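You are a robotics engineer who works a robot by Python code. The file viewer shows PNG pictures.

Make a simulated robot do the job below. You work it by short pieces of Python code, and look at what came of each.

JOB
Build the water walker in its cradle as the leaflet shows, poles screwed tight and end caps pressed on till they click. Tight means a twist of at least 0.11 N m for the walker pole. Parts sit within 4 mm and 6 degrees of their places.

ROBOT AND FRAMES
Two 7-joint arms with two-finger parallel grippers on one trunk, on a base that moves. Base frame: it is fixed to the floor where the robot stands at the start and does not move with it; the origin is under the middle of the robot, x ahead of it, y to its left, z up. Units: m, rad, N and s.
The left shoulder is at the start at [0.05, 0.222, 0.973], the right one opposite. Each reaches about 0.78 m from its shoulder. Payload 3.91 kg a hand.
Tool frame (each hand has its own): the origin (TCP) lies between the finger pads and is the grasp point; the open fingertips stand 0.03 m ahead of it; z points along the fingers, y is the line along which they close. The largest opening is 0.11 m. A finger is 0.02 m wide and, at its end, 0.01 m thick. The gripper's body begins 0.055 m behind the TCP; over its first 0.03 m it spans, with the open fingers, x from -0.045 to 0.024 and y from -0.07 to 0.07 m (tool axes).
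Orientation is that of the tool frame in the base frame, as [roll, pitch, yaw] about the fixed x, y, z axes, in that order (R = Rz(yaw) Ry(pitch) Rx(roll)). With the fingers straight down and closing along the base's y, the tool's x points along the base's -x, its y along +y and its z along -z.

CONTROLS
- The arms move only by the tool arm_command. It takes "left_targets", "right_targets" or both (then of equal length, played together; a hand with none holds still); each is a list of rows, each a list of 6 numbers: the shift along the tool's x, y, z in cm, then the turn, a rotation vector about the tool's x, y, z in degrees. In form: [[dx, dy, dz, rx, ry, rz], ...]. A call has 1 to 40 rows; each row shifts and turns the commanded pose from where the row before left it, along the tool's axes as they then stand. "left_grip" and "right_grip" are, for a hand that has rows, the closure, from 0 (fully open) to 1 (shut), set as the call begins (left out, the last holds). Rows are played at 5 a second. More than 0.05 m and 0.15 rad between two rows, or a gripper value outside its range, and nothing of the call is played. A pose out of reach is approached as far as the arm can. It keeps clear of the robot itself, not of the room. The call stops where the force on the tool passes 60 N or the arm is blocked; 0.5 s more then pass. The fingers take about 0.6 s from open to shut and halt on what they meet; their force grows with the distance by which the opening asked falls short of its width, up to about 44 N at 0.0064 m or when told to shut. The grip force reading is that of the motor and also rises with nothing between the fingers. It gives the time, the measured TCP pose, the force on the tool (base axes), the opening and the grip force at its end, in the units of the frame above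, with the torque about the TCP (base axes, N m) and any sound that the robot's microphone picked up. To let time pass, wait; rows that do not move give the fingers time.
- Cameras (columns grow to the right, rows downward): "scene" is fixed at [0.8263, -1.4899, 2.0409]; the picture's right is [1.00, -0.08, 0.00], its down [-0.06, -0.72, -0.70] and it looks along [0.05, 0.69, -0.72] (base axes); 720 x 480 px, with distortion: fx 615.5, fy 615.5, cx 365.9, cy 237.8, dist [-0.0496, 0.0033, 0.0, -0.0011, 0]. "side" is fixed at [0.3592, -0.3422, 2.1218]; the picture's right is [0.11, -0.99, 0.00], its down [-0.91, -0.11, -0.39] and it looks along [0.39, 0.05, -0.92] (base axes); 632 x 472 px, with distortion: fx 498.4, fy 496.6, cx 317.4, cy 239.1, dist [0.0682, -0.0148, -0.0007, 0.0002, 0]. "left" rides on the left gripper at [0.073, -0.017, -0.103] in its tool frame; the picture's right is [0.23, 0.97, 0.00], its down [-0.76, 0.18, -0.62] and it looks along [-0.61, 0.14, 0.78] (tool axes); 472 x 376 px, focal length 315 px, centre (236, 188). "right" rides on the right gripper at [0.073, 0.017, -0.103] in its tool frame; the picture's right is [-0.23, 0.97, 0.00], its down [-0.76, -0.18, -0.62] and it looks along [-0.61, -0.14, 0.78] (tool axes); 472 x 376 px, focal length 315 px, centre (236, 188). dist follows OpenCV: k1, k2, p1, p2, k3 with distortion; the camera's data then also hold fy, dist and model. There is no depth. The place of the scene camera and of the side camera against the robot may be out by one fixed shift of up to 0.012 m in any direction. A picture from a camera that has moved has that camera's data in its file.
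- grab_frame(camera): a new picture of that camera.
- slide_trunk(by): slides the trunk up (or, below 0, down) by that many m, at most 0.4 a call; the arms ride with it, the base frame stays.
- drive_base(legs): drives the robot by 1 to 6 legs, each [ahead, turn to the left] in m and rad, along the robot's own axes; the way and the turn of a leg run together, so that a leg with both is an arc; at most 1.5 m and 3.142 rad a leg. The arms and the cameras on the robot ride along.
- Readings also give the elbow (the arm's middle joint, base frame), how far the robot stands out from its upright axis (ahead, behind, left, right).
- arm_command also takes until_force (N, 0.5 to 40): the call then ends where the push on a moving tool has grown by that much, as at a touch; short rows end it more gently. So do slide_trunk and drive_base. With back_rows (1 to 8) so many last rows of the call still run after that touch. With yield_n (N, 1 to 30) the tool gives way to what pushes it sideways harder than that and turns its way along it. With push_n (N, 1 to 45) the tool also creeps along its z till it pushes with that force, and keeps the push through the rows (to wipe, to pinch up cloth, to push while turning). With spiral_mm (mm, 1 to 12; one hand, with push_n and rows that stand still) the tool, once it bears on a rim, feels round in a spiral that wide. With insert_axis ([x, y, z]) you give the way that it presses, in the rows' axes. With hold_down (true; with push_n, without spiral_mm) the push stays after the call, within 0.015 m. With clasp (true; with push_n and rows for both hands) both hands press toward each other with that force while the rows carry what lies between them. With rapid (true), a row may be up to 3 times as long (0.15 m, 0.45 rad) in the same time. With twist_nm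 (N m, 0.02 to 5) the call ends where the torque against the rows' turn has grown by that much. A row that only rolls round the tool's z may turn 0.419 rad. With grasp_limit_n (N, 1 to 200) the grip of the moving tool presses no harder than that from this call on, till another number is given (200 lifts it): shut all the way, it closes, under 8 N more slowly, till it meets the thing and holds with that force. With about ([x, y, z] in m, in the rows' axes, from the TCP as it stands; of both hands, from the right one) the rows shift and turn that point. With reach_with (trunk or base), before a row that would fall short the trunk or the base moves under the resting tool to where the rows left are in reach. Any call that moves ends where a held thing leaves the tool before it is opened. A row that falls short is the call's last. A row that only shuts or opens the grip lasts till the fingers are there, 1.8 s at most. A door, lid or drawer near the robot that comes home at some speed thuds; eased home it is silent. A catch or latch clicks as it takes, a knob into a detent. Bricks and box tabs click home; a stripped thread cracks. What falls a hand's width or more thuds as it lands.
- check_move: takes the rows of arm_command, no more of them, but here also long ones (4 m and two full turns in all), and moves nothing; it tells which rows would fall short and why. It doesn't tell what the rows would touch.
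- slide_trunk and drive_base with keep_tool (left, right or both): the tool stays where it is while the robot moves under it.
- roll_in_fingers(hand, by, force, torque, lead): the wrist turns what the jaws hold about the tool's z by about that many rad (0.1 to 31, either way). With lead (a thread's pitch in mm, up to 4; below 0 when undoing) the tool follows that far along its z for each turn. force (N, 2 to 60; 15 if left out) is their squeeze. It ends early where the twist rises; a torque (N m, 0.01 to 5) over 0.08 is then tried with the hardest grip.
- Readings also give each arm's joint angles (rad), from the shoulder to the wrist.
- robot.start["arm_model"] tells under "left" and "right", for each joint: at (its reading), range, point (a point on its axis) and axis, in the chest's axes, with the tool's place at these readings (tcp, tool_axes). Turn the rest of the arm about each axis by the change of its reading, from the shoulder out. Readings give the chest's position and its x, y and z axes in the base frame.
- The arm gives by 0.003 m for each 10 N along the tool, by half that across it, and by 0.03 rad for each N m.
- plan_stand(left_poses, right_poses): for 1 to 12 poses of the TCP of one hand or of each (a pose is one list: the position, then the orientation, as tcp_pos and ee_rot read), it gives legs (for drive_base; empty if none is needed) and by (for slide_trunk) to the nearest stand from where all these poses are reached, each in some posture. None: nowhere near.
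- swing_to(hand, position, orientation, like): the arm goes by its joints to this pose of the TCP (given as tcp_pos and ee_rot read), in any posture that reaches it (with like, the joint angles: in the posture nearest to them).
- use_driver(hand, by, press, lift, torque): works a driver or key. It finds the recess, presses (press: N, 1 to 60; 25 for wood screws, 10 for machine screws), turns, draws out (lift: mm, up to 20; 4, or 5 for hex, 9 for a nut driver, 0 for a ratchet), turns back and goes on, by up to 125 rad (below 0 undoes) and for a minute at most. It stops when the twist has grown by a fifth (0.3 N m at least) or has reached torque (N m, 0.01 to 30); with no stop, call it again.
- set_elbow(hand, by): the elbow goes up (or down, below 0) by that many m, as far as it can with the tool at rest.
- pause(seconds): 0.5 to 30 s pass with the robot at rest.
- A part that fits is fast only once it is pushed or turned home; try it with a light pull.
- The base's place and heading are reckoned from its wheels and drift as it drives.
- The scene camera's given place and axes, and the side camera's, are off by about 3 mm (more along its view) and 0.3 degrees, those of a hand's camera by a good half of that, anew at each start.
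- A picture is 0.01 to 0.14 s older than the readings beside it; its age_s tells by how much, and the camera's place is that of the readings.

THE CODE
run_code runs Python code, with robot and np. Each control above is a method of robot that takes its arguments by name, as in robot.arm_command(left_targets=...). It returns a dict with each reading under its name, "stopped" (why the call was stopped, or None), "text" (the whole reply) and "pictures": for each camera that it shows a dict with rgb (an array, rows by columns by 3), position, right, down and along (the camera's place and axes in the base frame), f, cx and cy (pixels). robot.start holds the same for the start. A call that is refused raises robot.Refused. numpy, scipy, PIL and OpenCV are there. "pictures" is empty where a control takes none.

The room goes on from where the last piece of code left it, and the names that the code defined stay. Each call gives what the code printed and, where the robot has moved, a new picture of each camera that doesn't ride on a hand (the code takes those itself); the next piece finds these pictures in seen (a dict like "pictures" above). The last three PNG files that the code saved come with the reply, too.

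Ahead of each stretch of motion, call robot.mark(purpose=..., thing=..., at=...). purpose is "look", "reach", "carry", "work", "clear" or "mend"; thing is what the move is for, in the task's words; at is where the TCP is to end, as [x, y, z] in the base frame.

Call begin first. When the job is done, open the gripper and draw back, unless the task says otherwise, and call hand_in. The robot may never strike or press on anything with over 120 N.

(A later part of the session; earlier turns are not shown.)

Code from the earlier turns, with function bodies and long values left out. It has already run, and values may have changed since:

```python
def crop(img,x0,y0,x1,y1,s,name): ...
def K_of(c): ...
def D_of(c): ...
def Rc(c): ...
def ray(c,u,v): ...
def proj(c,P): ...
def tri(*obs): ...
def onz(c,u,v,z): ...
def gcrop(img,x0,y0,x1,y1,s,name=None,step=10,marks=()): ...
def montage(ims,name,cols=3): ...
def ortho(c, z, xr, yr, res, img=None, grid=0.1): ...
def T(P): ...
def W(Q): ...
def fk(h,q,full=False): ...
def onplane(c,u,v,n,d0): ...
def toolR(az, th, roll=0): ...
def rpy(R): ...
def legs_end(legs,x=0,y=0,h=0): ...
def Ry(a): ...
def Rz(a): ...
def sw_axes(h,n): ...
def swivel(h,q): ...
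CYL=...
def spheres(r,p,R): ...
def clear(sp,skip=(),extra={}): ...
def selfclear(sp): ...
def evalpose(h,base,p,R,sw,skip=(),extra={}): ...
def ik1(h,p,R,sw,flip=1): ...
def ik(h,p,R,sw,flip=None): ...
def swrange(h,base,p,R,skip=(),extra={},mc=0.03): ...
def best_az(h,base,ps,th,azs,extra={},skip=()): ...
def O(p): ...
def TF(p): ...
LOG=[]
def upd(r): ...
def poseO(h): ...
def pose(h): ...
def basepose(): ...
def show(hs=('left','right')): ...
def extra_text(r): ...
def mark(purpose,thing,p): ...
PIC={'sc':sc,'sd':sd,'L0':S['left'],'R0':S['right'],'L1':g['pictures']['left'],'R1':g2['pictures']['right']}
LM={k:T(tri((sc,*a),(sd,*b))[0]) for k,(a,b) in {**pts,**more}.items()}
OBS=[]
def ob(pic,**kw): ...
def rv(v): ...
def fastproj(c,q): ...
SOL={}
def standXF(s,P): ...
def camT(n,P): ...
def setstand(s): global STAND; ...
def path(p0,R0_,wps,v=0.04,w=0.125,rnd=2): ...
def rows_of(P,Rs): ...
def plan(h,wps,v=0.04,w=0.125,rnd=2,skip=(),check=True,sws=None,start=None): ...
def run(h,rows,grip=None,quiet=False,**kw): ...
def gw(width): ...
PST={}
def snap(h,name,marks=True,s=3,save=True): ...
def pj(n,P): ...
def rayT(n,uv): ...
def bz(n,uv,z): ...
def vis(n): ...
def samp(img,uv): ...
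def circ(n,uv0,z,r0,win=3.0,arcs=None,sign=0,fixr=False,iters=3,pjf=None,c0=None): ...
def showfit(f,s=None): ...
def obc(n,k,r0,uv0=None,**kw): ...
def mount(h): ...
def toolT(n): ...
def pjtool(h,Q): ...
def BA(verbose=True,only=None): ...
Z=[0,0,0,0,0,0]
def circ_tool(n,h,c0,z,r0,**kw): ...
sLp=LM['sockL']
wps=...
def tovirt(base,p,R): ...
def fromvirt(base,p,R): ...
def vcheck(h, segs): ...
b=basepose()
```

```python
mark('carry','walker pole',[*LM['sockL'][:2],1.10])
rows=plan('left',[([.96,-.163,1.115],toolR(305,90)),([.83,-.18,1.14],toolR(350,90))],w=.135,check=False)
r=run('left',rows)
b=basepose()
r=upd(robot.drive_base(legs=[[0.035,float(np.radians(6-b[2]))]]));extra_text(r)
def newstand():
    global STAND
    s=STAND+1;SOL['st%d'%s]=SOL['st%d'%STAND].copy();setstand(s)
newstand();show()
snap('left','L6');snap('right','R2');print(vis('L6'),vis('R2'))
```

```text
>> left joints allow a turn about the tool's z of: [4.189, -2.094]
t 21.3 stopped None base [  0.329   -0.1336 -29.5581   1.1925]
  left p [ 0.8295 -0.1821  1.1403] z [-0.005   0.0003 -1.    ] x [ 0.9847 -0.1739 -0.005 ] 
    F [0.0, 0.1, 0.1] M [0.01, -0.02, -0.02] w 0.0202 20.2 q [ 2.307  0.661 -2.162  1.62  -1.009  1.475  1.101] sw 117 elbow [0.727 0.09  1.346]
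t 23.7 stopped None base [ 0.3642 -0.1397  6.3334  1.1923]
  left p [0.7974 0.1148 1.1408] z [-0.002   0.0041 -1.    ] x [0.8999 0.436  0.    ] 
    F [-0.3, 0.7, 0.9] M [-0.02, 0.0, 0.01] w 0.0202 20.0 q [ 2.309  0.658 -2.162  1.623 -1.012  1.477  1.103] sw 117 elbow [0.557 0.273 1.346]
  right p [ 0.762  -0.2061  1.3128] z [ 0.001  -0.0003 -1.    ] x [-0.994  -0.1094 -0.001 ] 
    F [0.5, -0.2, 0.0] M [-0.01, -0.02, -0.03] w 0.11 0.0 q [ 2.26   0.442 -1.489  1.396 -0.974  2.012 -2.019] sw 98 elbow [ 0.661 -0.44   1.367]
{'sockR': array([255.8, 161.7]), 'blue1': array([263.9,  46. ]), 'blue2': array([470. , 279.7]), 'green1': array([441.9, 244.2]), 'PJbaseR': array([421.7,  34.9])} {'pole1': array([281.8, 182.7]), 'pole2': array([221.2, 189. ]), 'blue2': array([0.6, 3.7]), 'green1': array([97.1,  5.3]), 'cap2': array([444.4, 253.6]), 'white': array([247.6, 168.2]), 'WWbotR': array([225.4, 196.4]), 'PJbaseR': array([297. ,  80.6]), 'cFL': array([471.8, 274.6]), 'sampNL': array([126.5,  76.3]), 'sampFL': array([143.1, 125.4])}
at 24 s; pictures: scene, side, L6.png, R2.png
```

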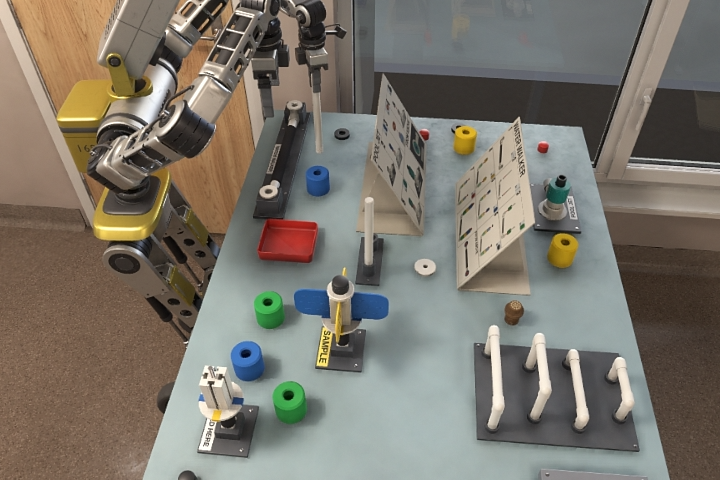

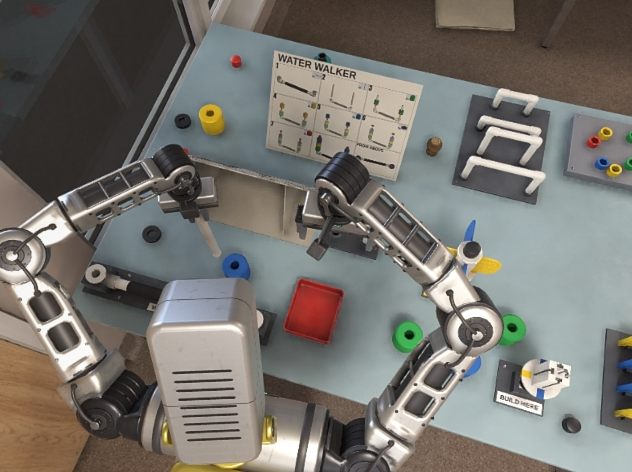

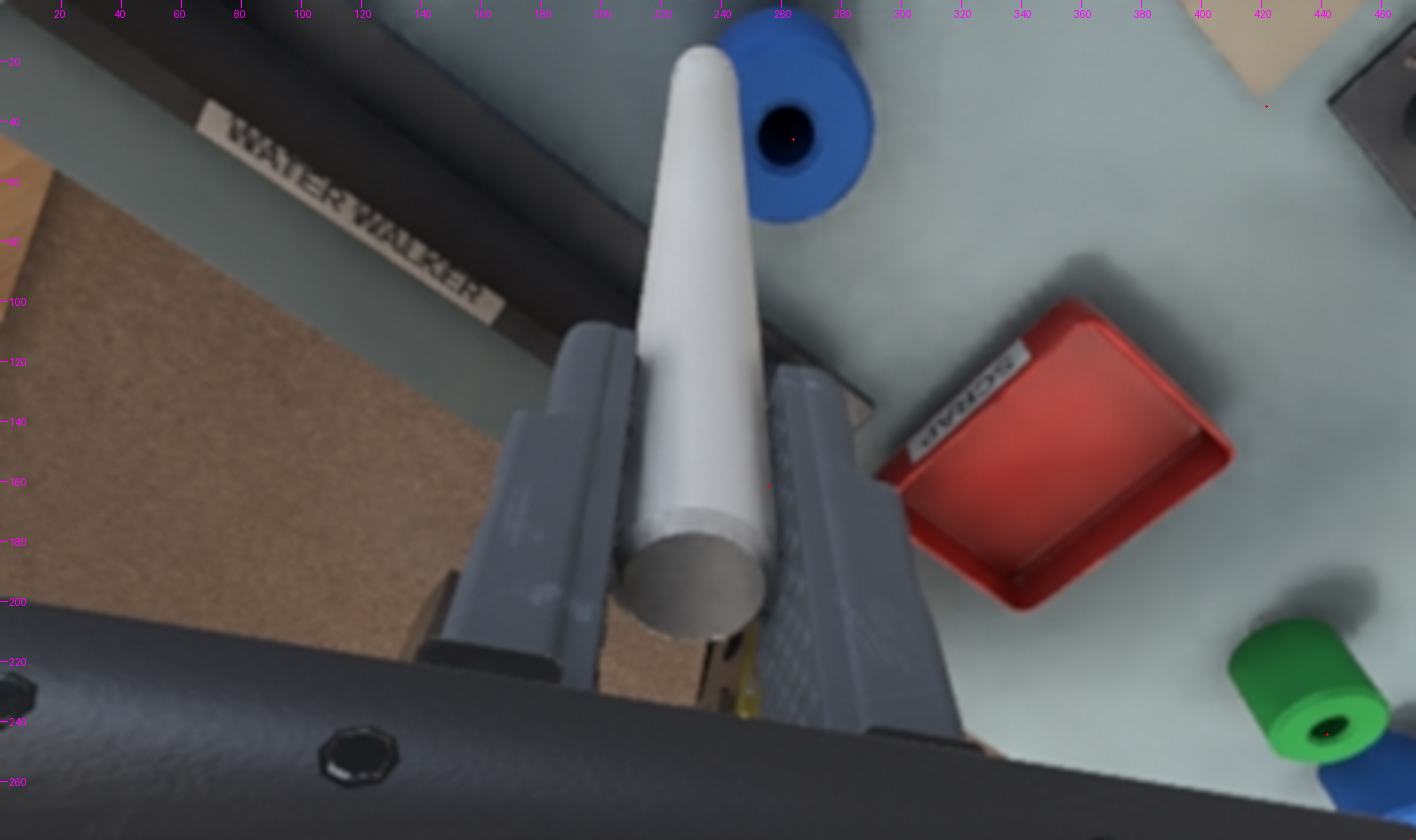

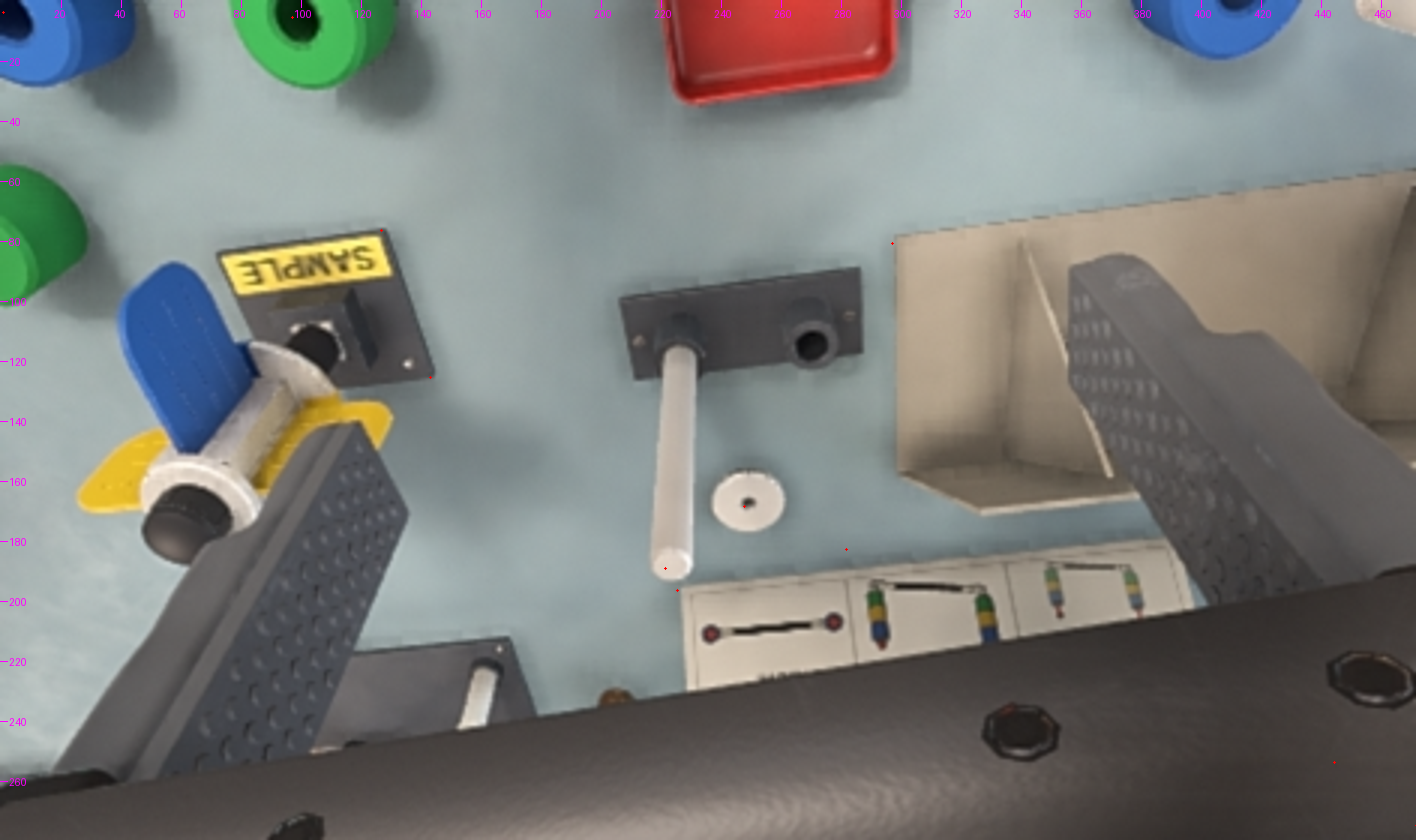

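```python
fs=[obc('L6','blue1',.0115,(261,44.7),sign=1),obc('R2','pole2',.0107,(223,187.5),sign=-1,win=2,arcs=[(-95,85)]),obc('R2','white',.029,(248.6,166.7),sign=-1)]
ob('L6',green1=(442,242.6),PJbaseR=(420,33));ob('R2',PJbaseR=(298,78.5),WWbotR=(226,195),sampNL=(127.5,75.5),sampFL=(144.5,125),green1=(99,4))
BA(['pole2','sockL','sockR','camL','camR','st2'])
sLp=LM['sockL']
rows=plan('left',[([sLp[0]+.004,sLp[1]-.008,1.135],toolR(135,90)),([sLp[0],sLp[1],1.118],toolR(140,90))],w=.13,sws=[100,117,135])
```

```text
L6 blue1 c [0.7943 0.0735 0.8459] r 0.0111 rms 0.01 [261.5172  45.0104]
R2 pole2 c [ 0.9771 -0.2493  1.0493] r 0.0100 rms 0.09 [223.5813 187.7202]
R2 white c [ 1.1262 -0.2161  0.7872] r 0.0292 rms 0.10 [249.0512 167.0009]
Ppole2 [ 0.9785 -0.2533  1.0496]
PsockL [0.6649 0.4117 0.8506]
PsockR [ 0.6665 -0.0293  0.8506]
camL [ 0.0022 -0.0002  0.0021  0.0039 -0.0006  0.0009]
camR [-0.0005  0.0014 -0.0009  0.0019 -0.0028 -0.0012]
st2 [-0.0052 -0.007  -0.0058]
  sw 100 arm 0.140 wall @18 | grip 0.111 wall @18 | self 0.102 mg 0.34 @0 Dmax 0.442 qend [-0.01  1.88  0.07  1.57 -1.26  1.63  2.36] unreach []
  sw 117 arm 0.140 wall @18 | grip 0.111 wall @18 | self 0.091 mg 0.24 @4 Dmax 0.442 qend [-0.02  2.09 -0.13  1.57 -1.05  1.44  2.27] unreach []
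  sw 135 arm 0.140 wall @18 | grip 0.111 wall @18 | self 0.075 mg -0.00 @3 Dmax 0.442 qend [-0.1   2.3  -0.29  1.57 -0.8   1.26  2.13] unreach []
  n 18 check: every row is in reach
at 24 s; pictures: scene, side
```

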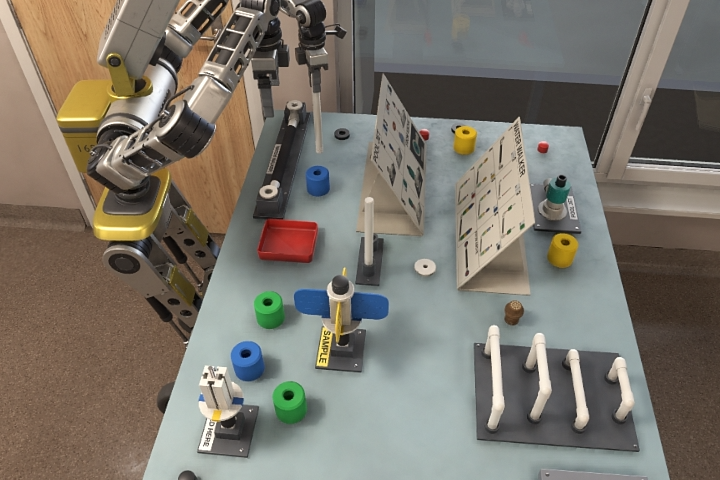

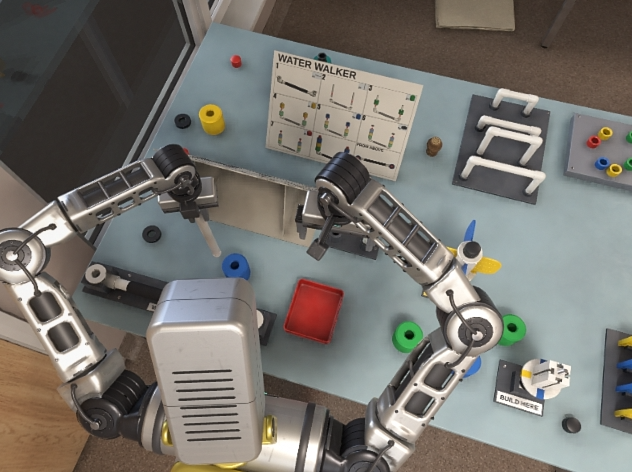

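```python
def fixed(name):
    return np.mean([robot.grab_frame(camera=name)['pictures'][name]['rgb'].astype(float) for _ in range(3)],0)
a_sc,a_sd=fixed('scene'),fixed('side')
p,R=toolT('L6');tip=p+R@[0,0,.251]
ims=[]
for n,a in(('sc',a_sc),('sd',a_sd)):
    uv=pj(n,tip);ims.append(gcrop(a,int(uv[0])-20,int(uv[1])-30,int(uv[0])+20,int(uv[1])+10,10,marks=pj(n,[p+R@[0,0,z] for z in(.15,.2,.251)]),step=5))
r=run('left',rows)
snap('left','L7',save=False)
th=np.radians(np.arange(0,360,10))
ring=lambda c,r,z:np.c_[c[0]+r*np.cos(th),c[1]+r*np.sin(th),np.full(len(th),z)]
ims.append(gcrop(PIC['L6']['rgb'],210,0,255,45,9,marks=pjtool('left',ring([0,0],.0105,.249)),step=5))
a_sc,a_sd=fixed('scene'),fixed('side')
for n,a in(('sc',a_sc),('sd',a_sd)):
    uv=pj(n,sLp);ims.append(gcrop(a,int(uv[0])-20,int(uv[1])-25,int(uv[0])+20,int(uv[1])+15,10,marks=pj(n,[sLp+[0,0,z] for z in(0,.017,.05)]),step=5))
montage(ims,'a.png',3)
gcrop(PIC['L7']['rgb'],180,0,290,70,11,'b.png',marks=pj('L7',ring(sLp,.0265,sLp[2])))
```

```text
>> left joints allow a turn about the tool's z of: [5.411, -0.524]
t 27.9 stopped None base [ 0.3643 -0.1412  6.1288  1.1911]
  left p [0.6648 0.4106 1.1176] z [-0.0012  0.0017 -1.    ] x [-0.766   0.6429  0.002 ] 
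    F [0.2, 0.3, -0.8] M [0.0, 0.0, -0.01] w 0.0202 20.1 q [ 2.494  1.485 -2.182  1.571 -1.499  1.881  2.41 ] sw 80 elbow [0.393 0.381 1.218]
at 28 s; pictures: scene, side, a.png, b.png
```

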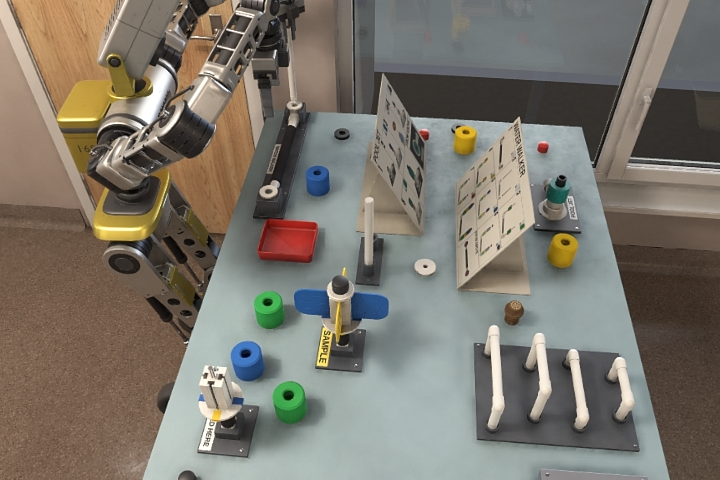

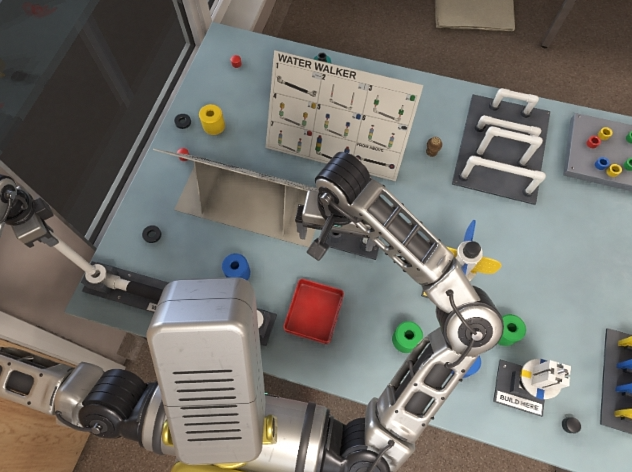

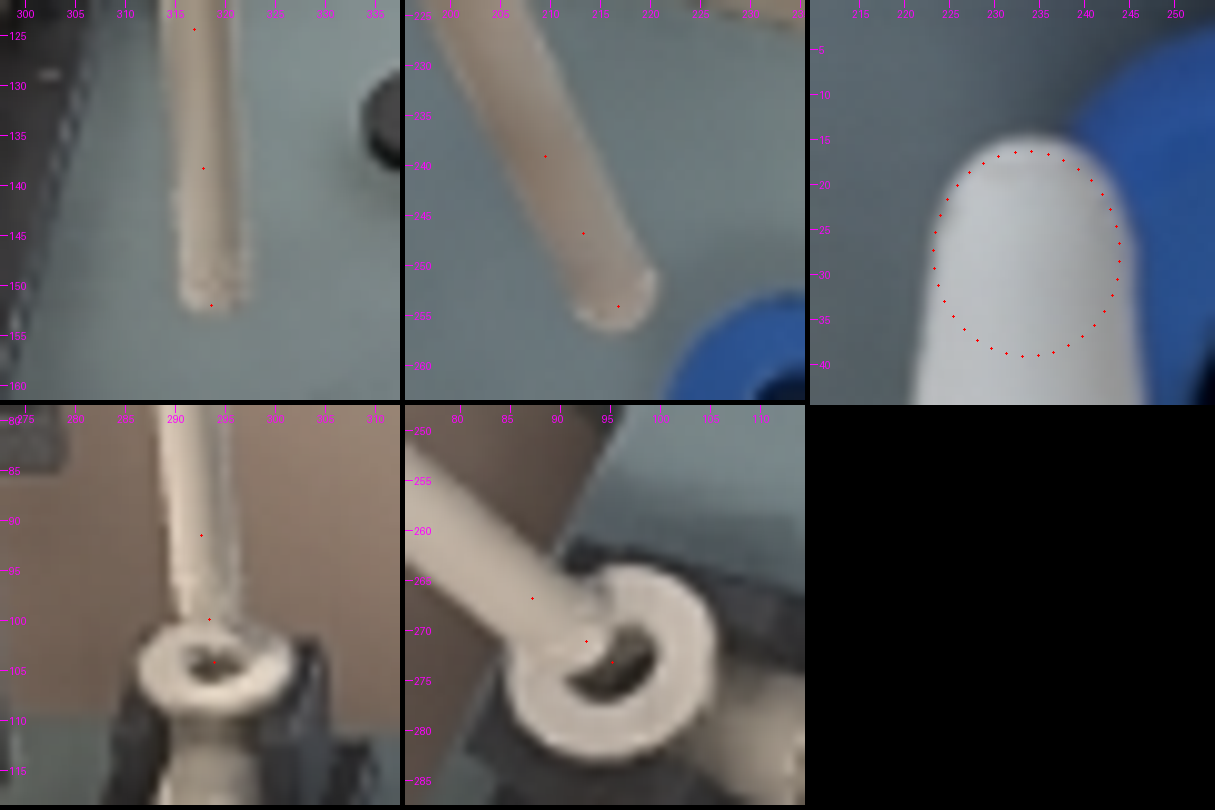

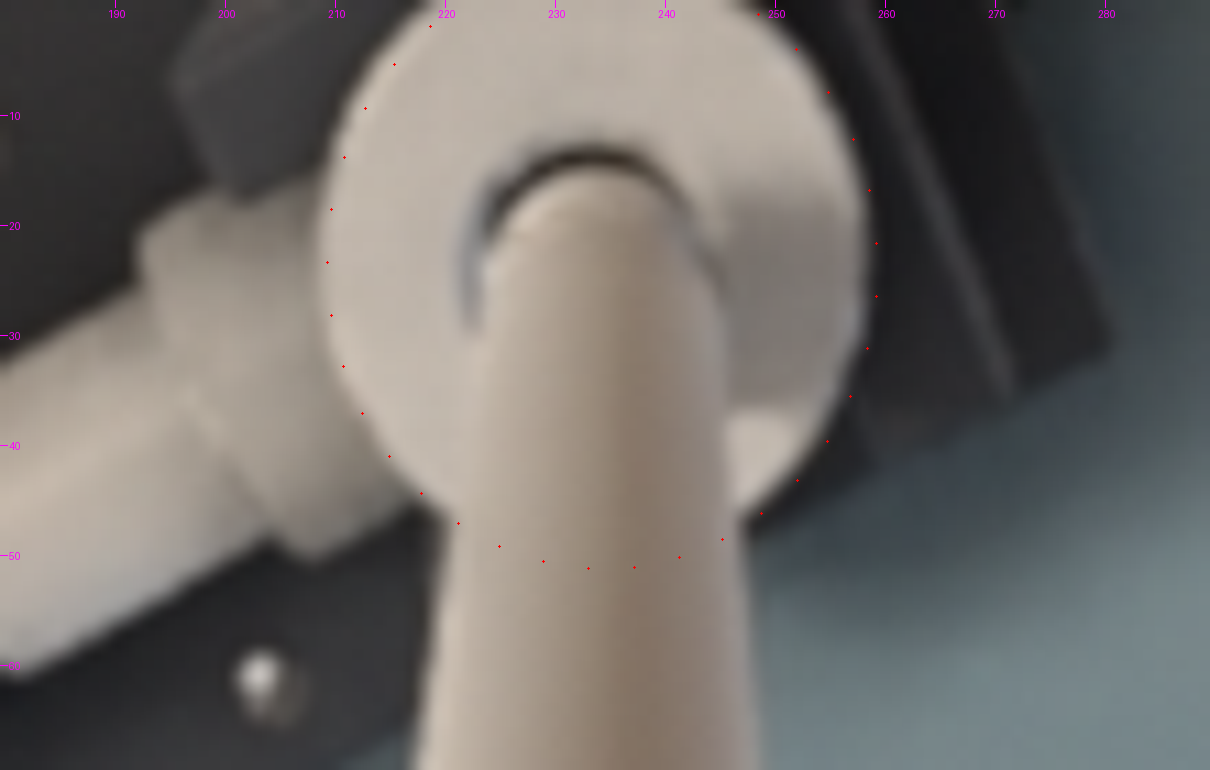

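```python
f=obc('L7','sockL',.0265,sign=-1,arcs=[(175,270),(345,440)])
BA(['sockL','st2'])
p,R=toolT('L7');s_t=R.T@(LM['sockL']-p);print('socket in tool',s_t,R[:,2])
for z in(.241,.245,.249): ft=circ_tool('L6','left',[0.001,0],z,.0107,sign=-1,arcs=[(-100,75)],fixr=True)
# tip from the fixed cameras
def triT(*obs):
    A=np.zeros((3,3));b=np.zeros(3)
    for n,uv in obs:
        o,d=rayT(n,uv);d=d[0];M=np.eye(3)-np.outer(d,d);A+=M;b+=M@o
    return np.linalg.solve(A,b)
p6,R6=toolT('L6');print(R6.T@(triT(('sc',(319.1,150.4)),('sd',(216.2,252.6)))-p6))
montage([showfit(f),showfit(ft)],'a.png',2)
```

```text
L7 sockL c [0.6637 0.4114 0.8506] r 0.0265 rms 0.10 [233.4361  23.9608]
PsockL [0.6647 0.4115 0.8507]
st2 [-0.0057 -0.0076 -0.0049]
socket in tool [-0.     -0.0003  0.2666] [-0.0028  0.0008 -1.    ]
L6 tool c [0.0025 0.0001 0.241 ] r 0.0107 rms 0.09
L6 tool c [0.0019 0.0002 0.245 ] r 0.0107 rms 0.10
L6 tool c [0.0012 0.0003 0.249 ] r 0.0107 rms 0.08
[ 0.0017 -0.0006  0.2455]
at 28 s; pictures: a.png
```

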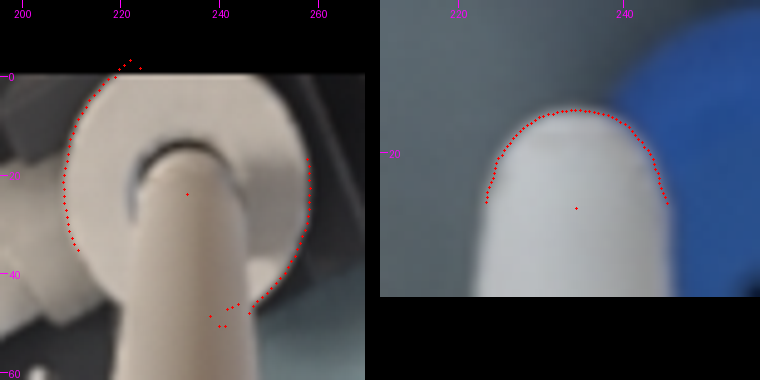

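```python
mark('carry','walker pole',[*LM['sockL'][:2],1.085])
r=run('left',[[-.1,-.04,1.0,0,-.15,0],[0,0,.8,0,0,0]]+[[0,0,.2,0,0,0]]*16,until_force=3)
print('tip z',pose('left')[0][2]-.245)
snap('left','L8',save=False);gcrop(PIC['L8']['rgb'],150,0,320,240,4,'b.png')
```

```text
>> left joints allow a turn about the tool's z of: [5.411, -0.524]
  >> stopped in row 13 (left hand): the force on the tool changed by as much as was asked; the commanded pose now lies on the row's line, as far along as the tool got
t 31.4 stopped stopped in row 13 (left hand): the force on the tool changed by as much as was asked; the commanded pose now lies on the row's line, as far along as the tool got base [ 0.3646 -0.1409  6.0755  1.1911]
  left p [0.6657 0.4099 1.0816] z [-0.0009 -0.0026 -1.    ] x [-0.7634  0.6459 -0.001 ] 
    F [0.6, -0.5, 1.3] M [-0.01, -0.1, 0.01] w 0.0202 19.9 q [ 2.429  1.531 -2.197  1.616 -1.529  1.799  2.414] sw 82 elbow [0.384 0.381 1.205]
tip z 0.8366153328025393
at 31 s; pictures: scene, side, b.png
```

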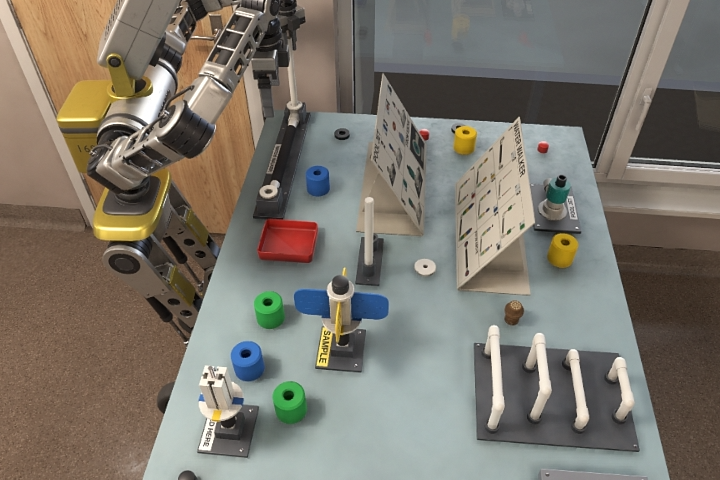

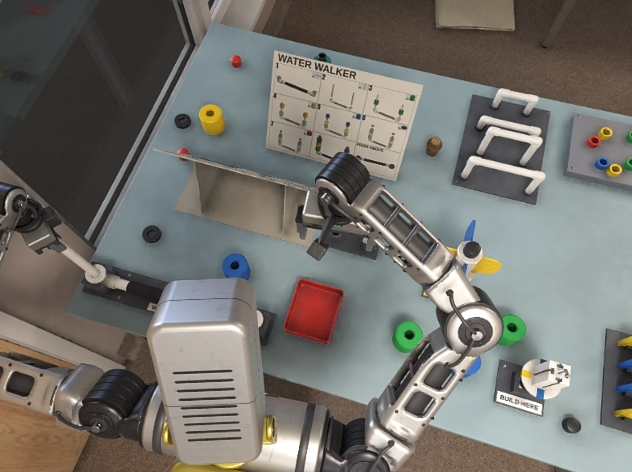

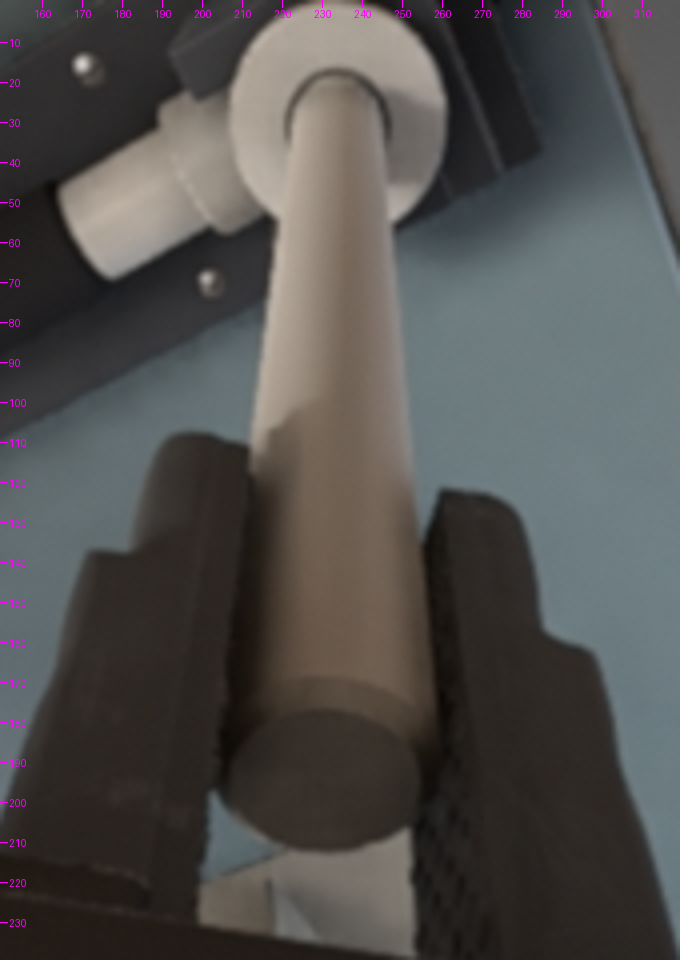

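```python
mark('work','walker pole',[*LM['sockL'][:2],1.078])
r=run('left',[[.1,0,0,0,0,3]]+[[0,0,0,0,0,8]]*37,grip=1,grasp_limit_n=14,push_n=4,twist_nm=0.11)
print('tip z',pose('left')[0][2]-.245)
snap('left','L9',save=False);gcrop(PIC['L9']['rgb'],150,0,320,240,3,'b.png')
```

```text
>> left joints allow a turn about the tool's z of: [0.175, -5.76]
t 39.4 stopped None base [ 0.3645 -0.1411  6.0755  1.1911]
  left p [0.6641 0.4113 1.0804] z [ 0.0022  0.0026 -1.    ] x [-0.9352 -0.3541 -0.003 ] 
    F [1.3, 0.6, 2.3] M [-0.01, -0.19, 0.06] w 0.0207 14.0 q [ 2.032  1.541 -1.789  1.618 -1.548  1.812 -2.806] sw 81 elbow [0.383 0.381 1.198]
tip z 0.8354153328025392
at 39 s; pictures: scene, side, b.png
```

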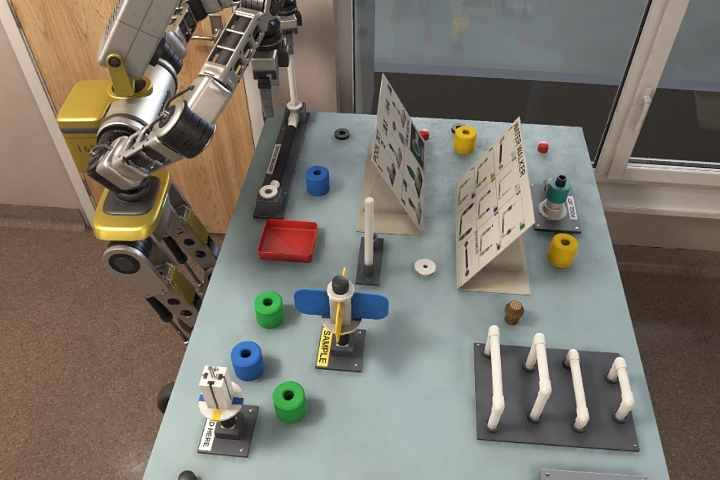

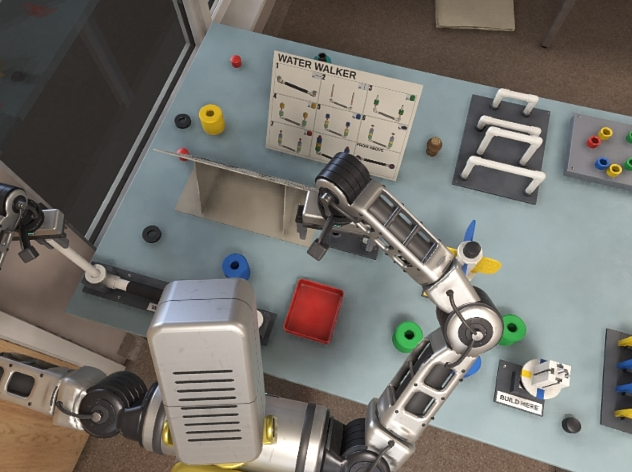

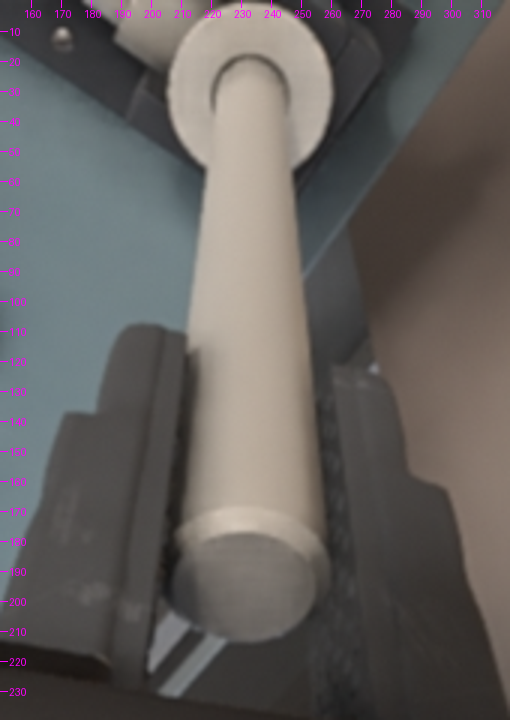

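```python
r=run('left',[Z],grip=gw(.032),quiet=True)
r=run('left',[[0,0,0,0,0,-12]]+[[0,0,0,0,0,-23]]*12+[[0,0,0,0,0,-12]])
snap('left','L10',save=False)
r=run('left',[Z],grip=1,grasp_limit_n=14)
r=run('left',[[0,0,0,0,0,3]]+[[0,0,0,0,0,8]]*37,push_n=4,twist_nm=0.11)
print('tip z',pose('left')[0][2]-.245)
snap('left','L11',save=False);montage([gcrop(PIC[n]['rgb'],150,0,320,240,3) for n in('L10','L11')],'b.png',2)
```

```text
>> left joints allow a turn about the tool's z of: [0.175, -5.76]
  >> left joints allow a turn about the tool's z of: [5.411, -0.524]
t 43.3 stopped None base [ 0.3646 -0.1409  6.0755  1.1911]
  left p [0.6639 0.4119 1.0778] z [-0.0057 -0.0039 -1.    ] x [-0.7781  0.6282  0.002 ] 
    F [0.3, -0.6, 0.6] M [-0.01, 0.0, 0.0] w 0.0322 0.1 q [ 1.712  1.541 -1.468  1.611 -1.553  1.819  2.429] sw 80 elbow [0.387 0.381 1.201]
  >> left joints allow a turn about the tool's z of: [5.411, -0.524]
t 44.5 stopped None base [ 0.3646 -0.1409  6.0755  1.1911]
  left p [0.6636 0.4119 1.0781] z [ 0.002  -0.0023 -1.    ] x [-0.7768  0.6297 -0.003 ] 
    F [0.1, 0.5, -0.9] M [0.0, -0.01, -0.07] w 0.0205 11.6 q [ 1.712  1.545 -1.466  1.616 -1.553  1.813  2.431] sw 80 elbow [0.385 0.384 1.197]
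  >> left joints allow a turn about the tool's z of: [0.175, -5.76]
t 52.5 stopped None base [ 0.3627 -0.1421  6.0755  1.1925]
  left p [0.6645 0.4102 1.0753] z [ 0.0045 -0.0031 -1.    ] x [-0.9264 -0.3765 -0.003 ] 
    F [-0.2, -2.1, 6.2] M [0.02, 0.1, 0.03] w 0.0204 11.0 q [ 1.456  1.546 -1.211  1.62  -1.559  1.812 -2.789] sw 80 elbow [0.387 0.381 1.195]
tip z 0.8303153328025391
at 53 s; pictures: scene, side, b.png
```

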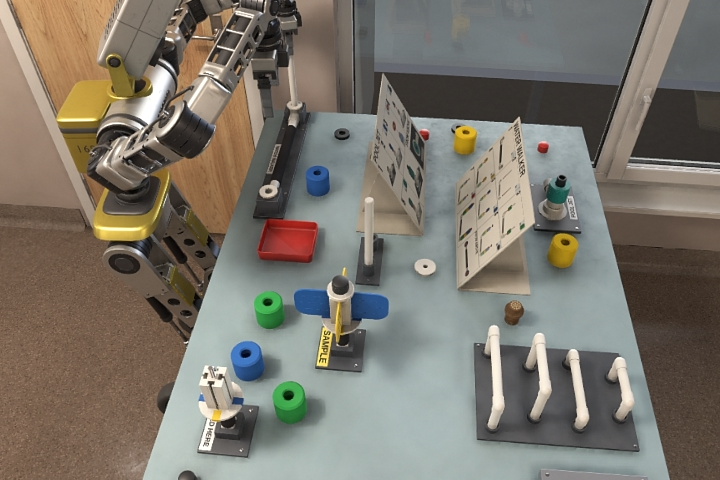

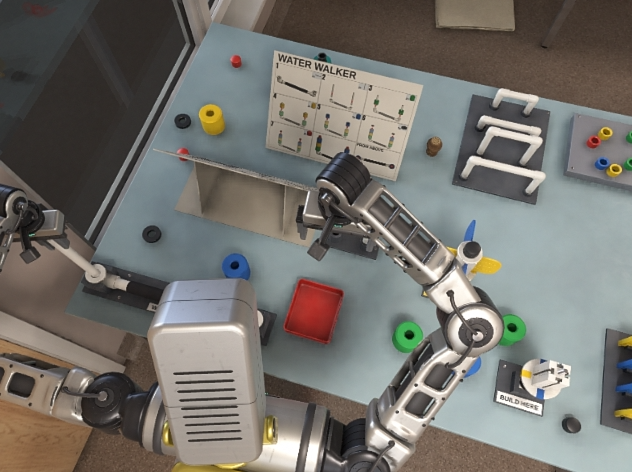

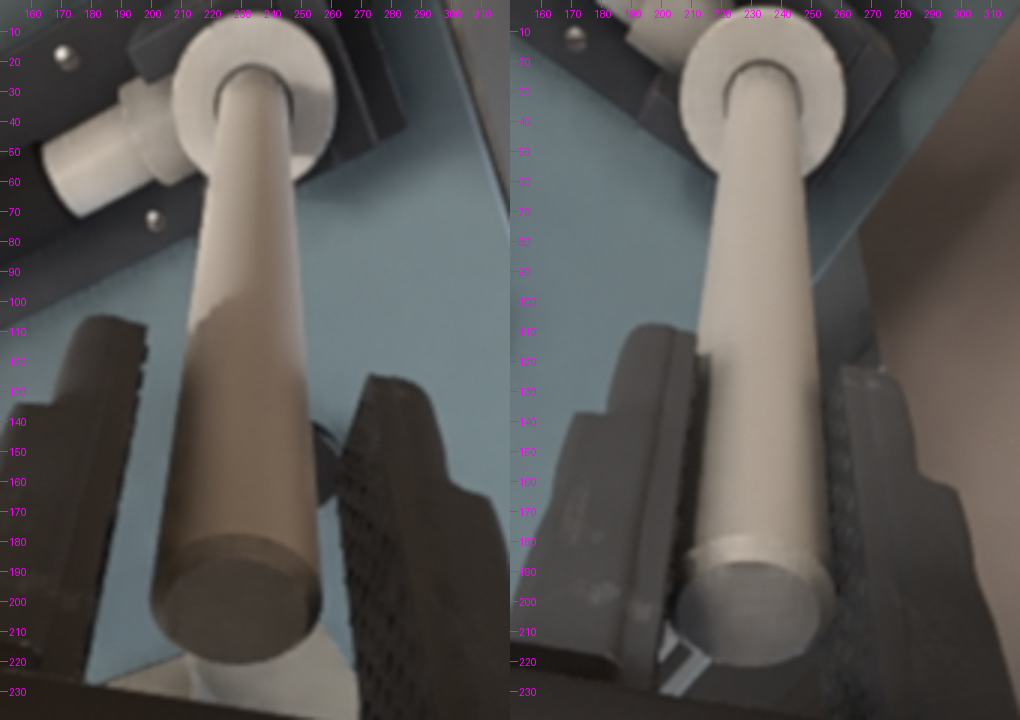

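```python
def pose3(n):
    h='left' if n[0]=='L' else 'right';st=PST[n]
    a=TF(st[h+'_tcp_pos']);pf,Rf=fk(h,st[h+'_joint angles']);b_=TF(np.array(st['chest position'])+np.array(st['chest axes']).T@pf);c=toolT(n)[0]
    return np.array([a,b_,c])
for n in('L8','L9','L10','L11'):
    print(n,pose3(n).round(4).tolist())
    z=pose3(n)[:,2].mean()-LM['sockL'][2]
    f=circ_tool(n,'left',[0,0],z,.0265,sign=-1,arcs=[(20,120),(-145,-45)],win=4)
    f=circ_tool(n,'left',[-.001 if n in('L8','L9') else -.004,0],-.014,.009,win=3)
    
print(LOG[-1]['text'])
```

```text
L8 [[0.6657, 0.4099, 1.0816], [0.6663, 0.4107, 1.0811], [0.6648, 0.4102, 1.0819]]
L8 tool c [0.0013 0.0001 0.2308] r 0.0265 rms 0.10
L8 tool c [-0.0006  0.0003 -0.014 ] r 0.0087 rms 0.19
L9 [[0.6641, 0.4113, 1.0804], [0.6654, 0.4114, 1.0795], [0.6645, 0.4106, 1.0806]]
L9 tool c [ 0.0004 -0.0008  0.2295] r 0.0265 rms 0.10
L9 tool c [-0.0009  0.0003 -0.014 ] r 0.0088 rms 0.10
L10 [[0.6639, 0.4119, 1.0778], [0.665, 0.4124, 1.0769], [0.6647, 0.4121, 1.0784]]
L10 tool c [-0.0015  0.0009  0.227 ] r 0.0265 rms 0.11
L10 tool c [-0.005   0.0003 -0.014 ] r 0.0090 rms 0.12
L11 [[0.6645, 0.4102, 1.0753], [0.6634, 0.4108, 1.0771], [0.6642, 0.4104, 1.0768]]
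L11 tool c [-0.0002  0.0002  0.2257] r 0.0264 rms 0.10
L11 tool c [-0.0053  0.0006 -0.014 ] r 0.0089 rms 0.14
t: 52.5
left_tcp_pos: [0.7214, 0.2774, 1.0754]
left_ee_rot: [-3.137, 0.003, -2.935]
left_contact_force: [-0.2, -2.1, 6.2]
left_moment: [0.02, 0.1, 0.03]
left_grip_width: 0.0204
left_grasp_force: 11.0
left_joint angles: [1.456, 1.546, -1.211, 1.62, -1.559, 1.812, -2.789]
left_elbow: [0.443, 0.298, 1.1947]
right_tcp_pos: [0.7067, -0.3493, 1.3143]
right_ee_rot: [3.14, 0.001, 3.067]
right_contact_force: [0.5, 0.2, 0.0]
right_moment: [0.01, 0.02, 0.04]
right_grip_width: 0.11
right_grasp_force: 0.1
right_joint angles: [2.26, 0.44, -1.489, 1.393, -0.972, 2.014, -2.021]
right_elbow: [0.5686, -0.5617, 1.3706]
left joints allow a turn about the tool's z of: [0.175, -5.76]
trunk travel left (down, up): [-0.434, 0.049]
robot x, y, heading: [0.3244, -0.2127, -0.077]
stands out: [0.434, 0.293, 0.578, 0.396]
chest position: [0.3259, -0.2122, 1.1926]
chest axes: [[0.9973, -0.0733, 0.0004], [0.0733, 0.9973, 0.0008], [-0.0005, -0.0007, 1.0]]
at 53 s; pictures: none, as the robot has not moved
```

```python
r=run('left',[Z],grip=gw(.032),quiet=True)
r=run('left',[[0,0,-.2,0,0,-12]]+[[0,0,0,0,0,-23]]*12+[[0,0,0,0,0,-12]])
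snap('left','L12',save=False)
r=run('left',[Z],grip=1,grasp_limit_n=16,quiet=True)
r=run('left',[[0,0,0,0,0,4]]+[[0,0,0,0,0,8]]*37,push_n=3,twist_nm=0.11)
snap('left','L13',save=False);montage([gcrop(PIC[n]['rgb'],150,0,320,240,2.5) for n in('L12','L13')],'b.png',2)
print(pose3('L12').mean(0),pose3('L13').mean(0))
```

```text
>> left joints allow a turn about the tool's z of: [0.175, -5.76]
Traceback (most recent call last):
  File "code33", line 3, in <module>
    r=run('left',[[0,0,-.2,0,0,-12]]+[[0,0,0,0,0,-23]]*12+[[0,0,0,0,0,-12]])
  File "code14", line 39, in run
    r=upd(robot.arm_command(**a,**kw));extra_text(r)
          ~~~~~~~~~~~~~~~~~^^^^^^^^^^
Refused: row 1 steps farther than a row can; nothing moved
at 54 s; pictures: scene, side
```

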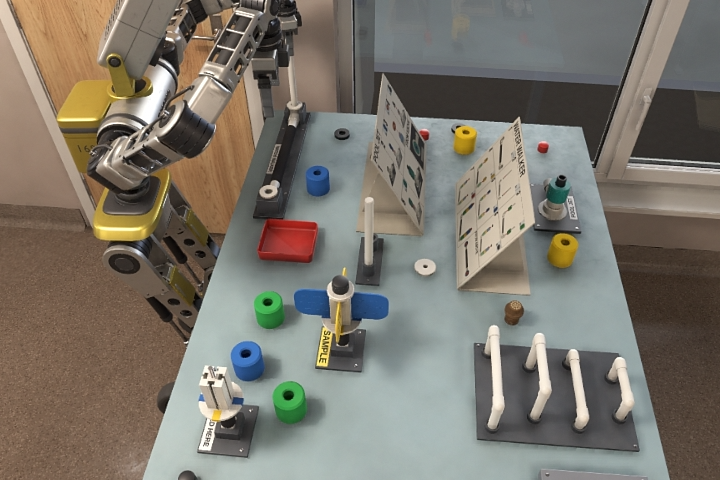

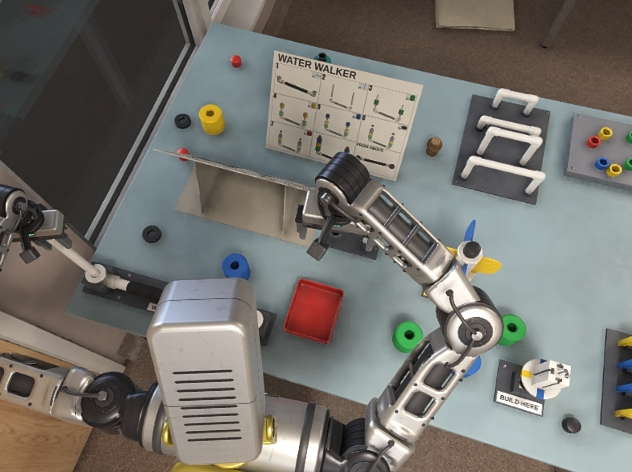

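```python
r=run('left',[[0,0,-.2,0,0,-8]]+[[0,0,0,0,0,-23.3]]*12+[[0,0,0,0,0,-12]])
snap('left','L12',save=False)
r=run('left',[Z],grip=1,grasp_limit_n=16,quiet=True)
r=run('left',[[0,0,0,0,0,4]]+[[0,0,0,0,0,8]]*37,push_n=3,twist_nm=0.11)
snap('left','L13',save=False);montage([gcrop(PIC[n]['rgb'],150,0,320,240,2.5) for n in('L12','L13')],'b.png',2)
print(pose3('L12').mean(0),pose3('L13').mean(0))
```

```text
>> left joints allow a turn about the tool's z of: [5.411, -0.524]
t 57.3 stopped None base [ 0.3635 -0.1408  6.0755  1.1915]
  left p [0.6643 0.4112 1.075 ] z [ 0.002  -0.0023 -1.    ] x [-0.7831  0.6219 -0.003 ] 
    F [0.0, 0.6, -0.4] M [0.02, -0.01, 0.01] w 0.0324 0.1 q [ 1.258  1.541 -1.009  1.614 -1.567  1.819  2.436] sw 79 elbow [0.386 0.382 1.191]
  >> left joints allow a turn about the tool's z of: [5.411, -0.524]
  >> left joints allow a turn about the tool's z of: [0.175, -5.76]
t 66.7 stopped None base [ 0.3632 -0.1414  6.0755  1.1916]
  left p [0.665  0.4108 1.0723] z [ 0.0052 -0.0051 -1.    ] x [-0.932  -0.3625 -0.003 ] 
    F [-0.7, -2.7, 4.1] M [0.0, -0.03, 0.05] w 0.0203 13.4 q [ 1.096  1.543 -0.85   1.618 -1.567  1.812 -2.803] sw 79 elbow [0.387 0.384 1.196]
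[0.6642 0.4124 1.075 ] [0.6644 0.4118 1.073 ]
at 67 s; pictures: scene, side, b.png
```

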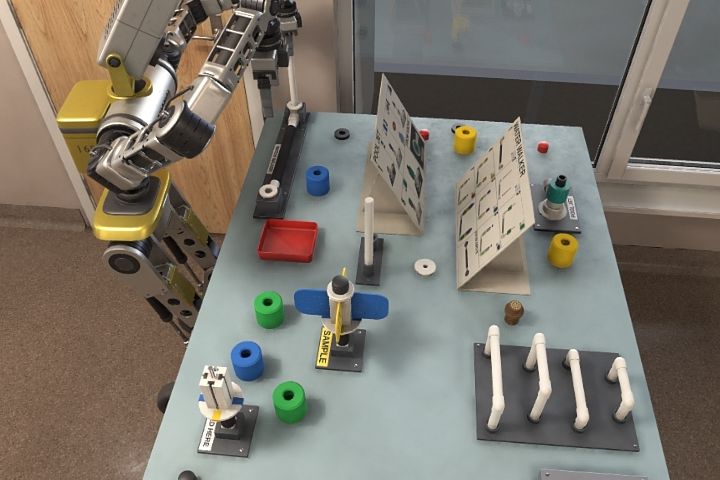

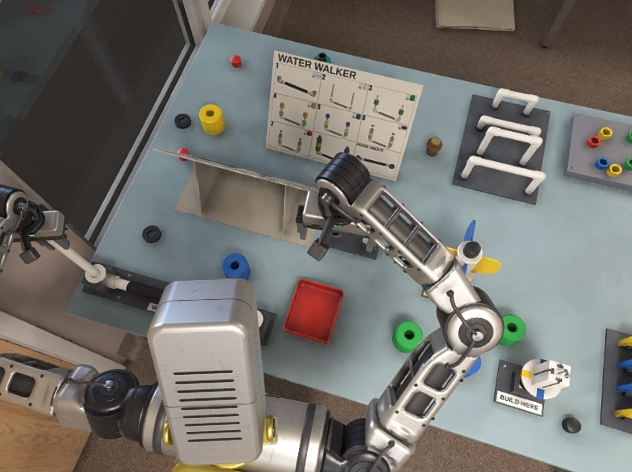

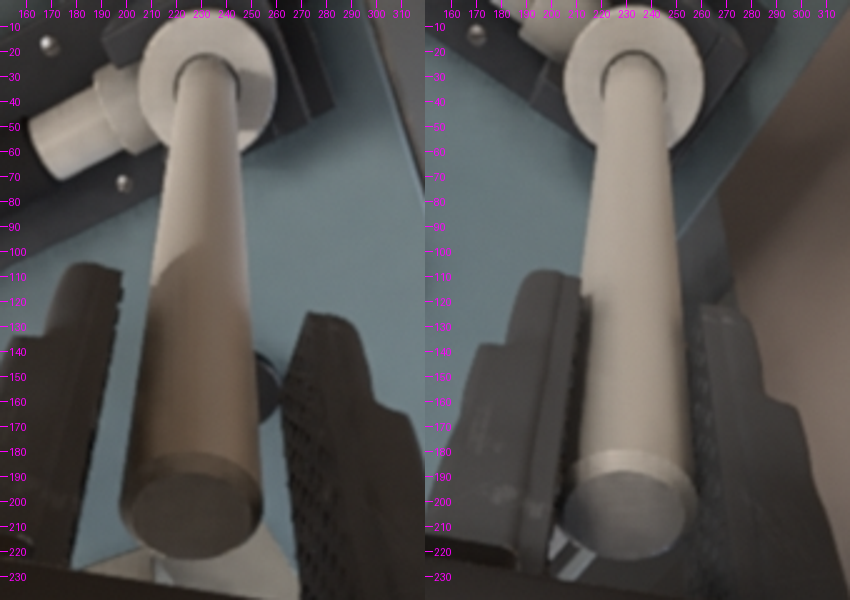

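```python
r=run('left',[Z],grip=gw(.032),quiet=True)
r=run('left',[[0,0,-.25,0,0,-8]]+[[0,0,0,0,0,-23.6]]*12+[[-.13,-.05,0,0,0,-8]])
snap('left','L14',save=False)
r=run('left',[Z],grip=1,grasp_limit_n=16,quiet=True)
r=run('left',[[0,0,0,0,0,4]]+[[0,0,0,0,0,8]]*37,push_n=3,twist_nm=0.11)
snap('left','L15',save=False);montage([gcrop(PIC[n]['rgb'],150,0,320,240,2.5) for n in('L14','L15')],'b.png',2)
print(pose3('L14').mean(0),pose3('L15').mean(0))
```

```text
>> left joints allow a turn about the tool's z of: [0.175, -5.76]
  >> left joints allow a turn about the tool's z of: [5.411, -0.524]
t 71.1 stopped None base [ 0.3634 -0.1409  6.0755  1.1915]
  left p [0.6641 0.4099 1.0731] z [-0.001  -0.0012 -1.    ] x [-0.7768  0.6297 -0.    ] 
    F [-0.3, -0.1, -0.4] M [0.0, 0.04, 0.01] w 0.0323 0.1 q [ 0.981  1.529 -0.721  1.618 -1.581  1.833  2.433] sw 78 elbow [0.389 0.381 1.189]
  >> left joints allow a turn about the tool's z of: [5.411, -0.524]
  >> left joints allow a turn about the tool's z of: [2.443, -3.491]
  >> stopped in row 23 (left hand): the torque grew by the amount asked; the commanded pose is now the measured one
t 78.1 stopped stopped in row 23 (left hand): the torque grew by the amount asked; the commanded pose is now the measured one base [ 0.3635 -0.1408  6.0755  1.1915]
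  left p [0.666  0.4098 1.0721] z [ 0.0038 -0.0013 -1.    ] x [ 0.8908 -0.4543  0.004 ] 
    F [0.5, 0.9, -0.5] M [-0.03, -0.02, -0.11] w 0.0202 12.8 q [ 0.918  1.536 -0.663  1.628 -1.578  1.822 -0.497] sw 79 elbow [0.385 0.385 1.193]
[0.6646 0.4105 1.0738] [0.6648 0.4104 1.0731]
at 78 s; pictures: scene, side, b.png
```

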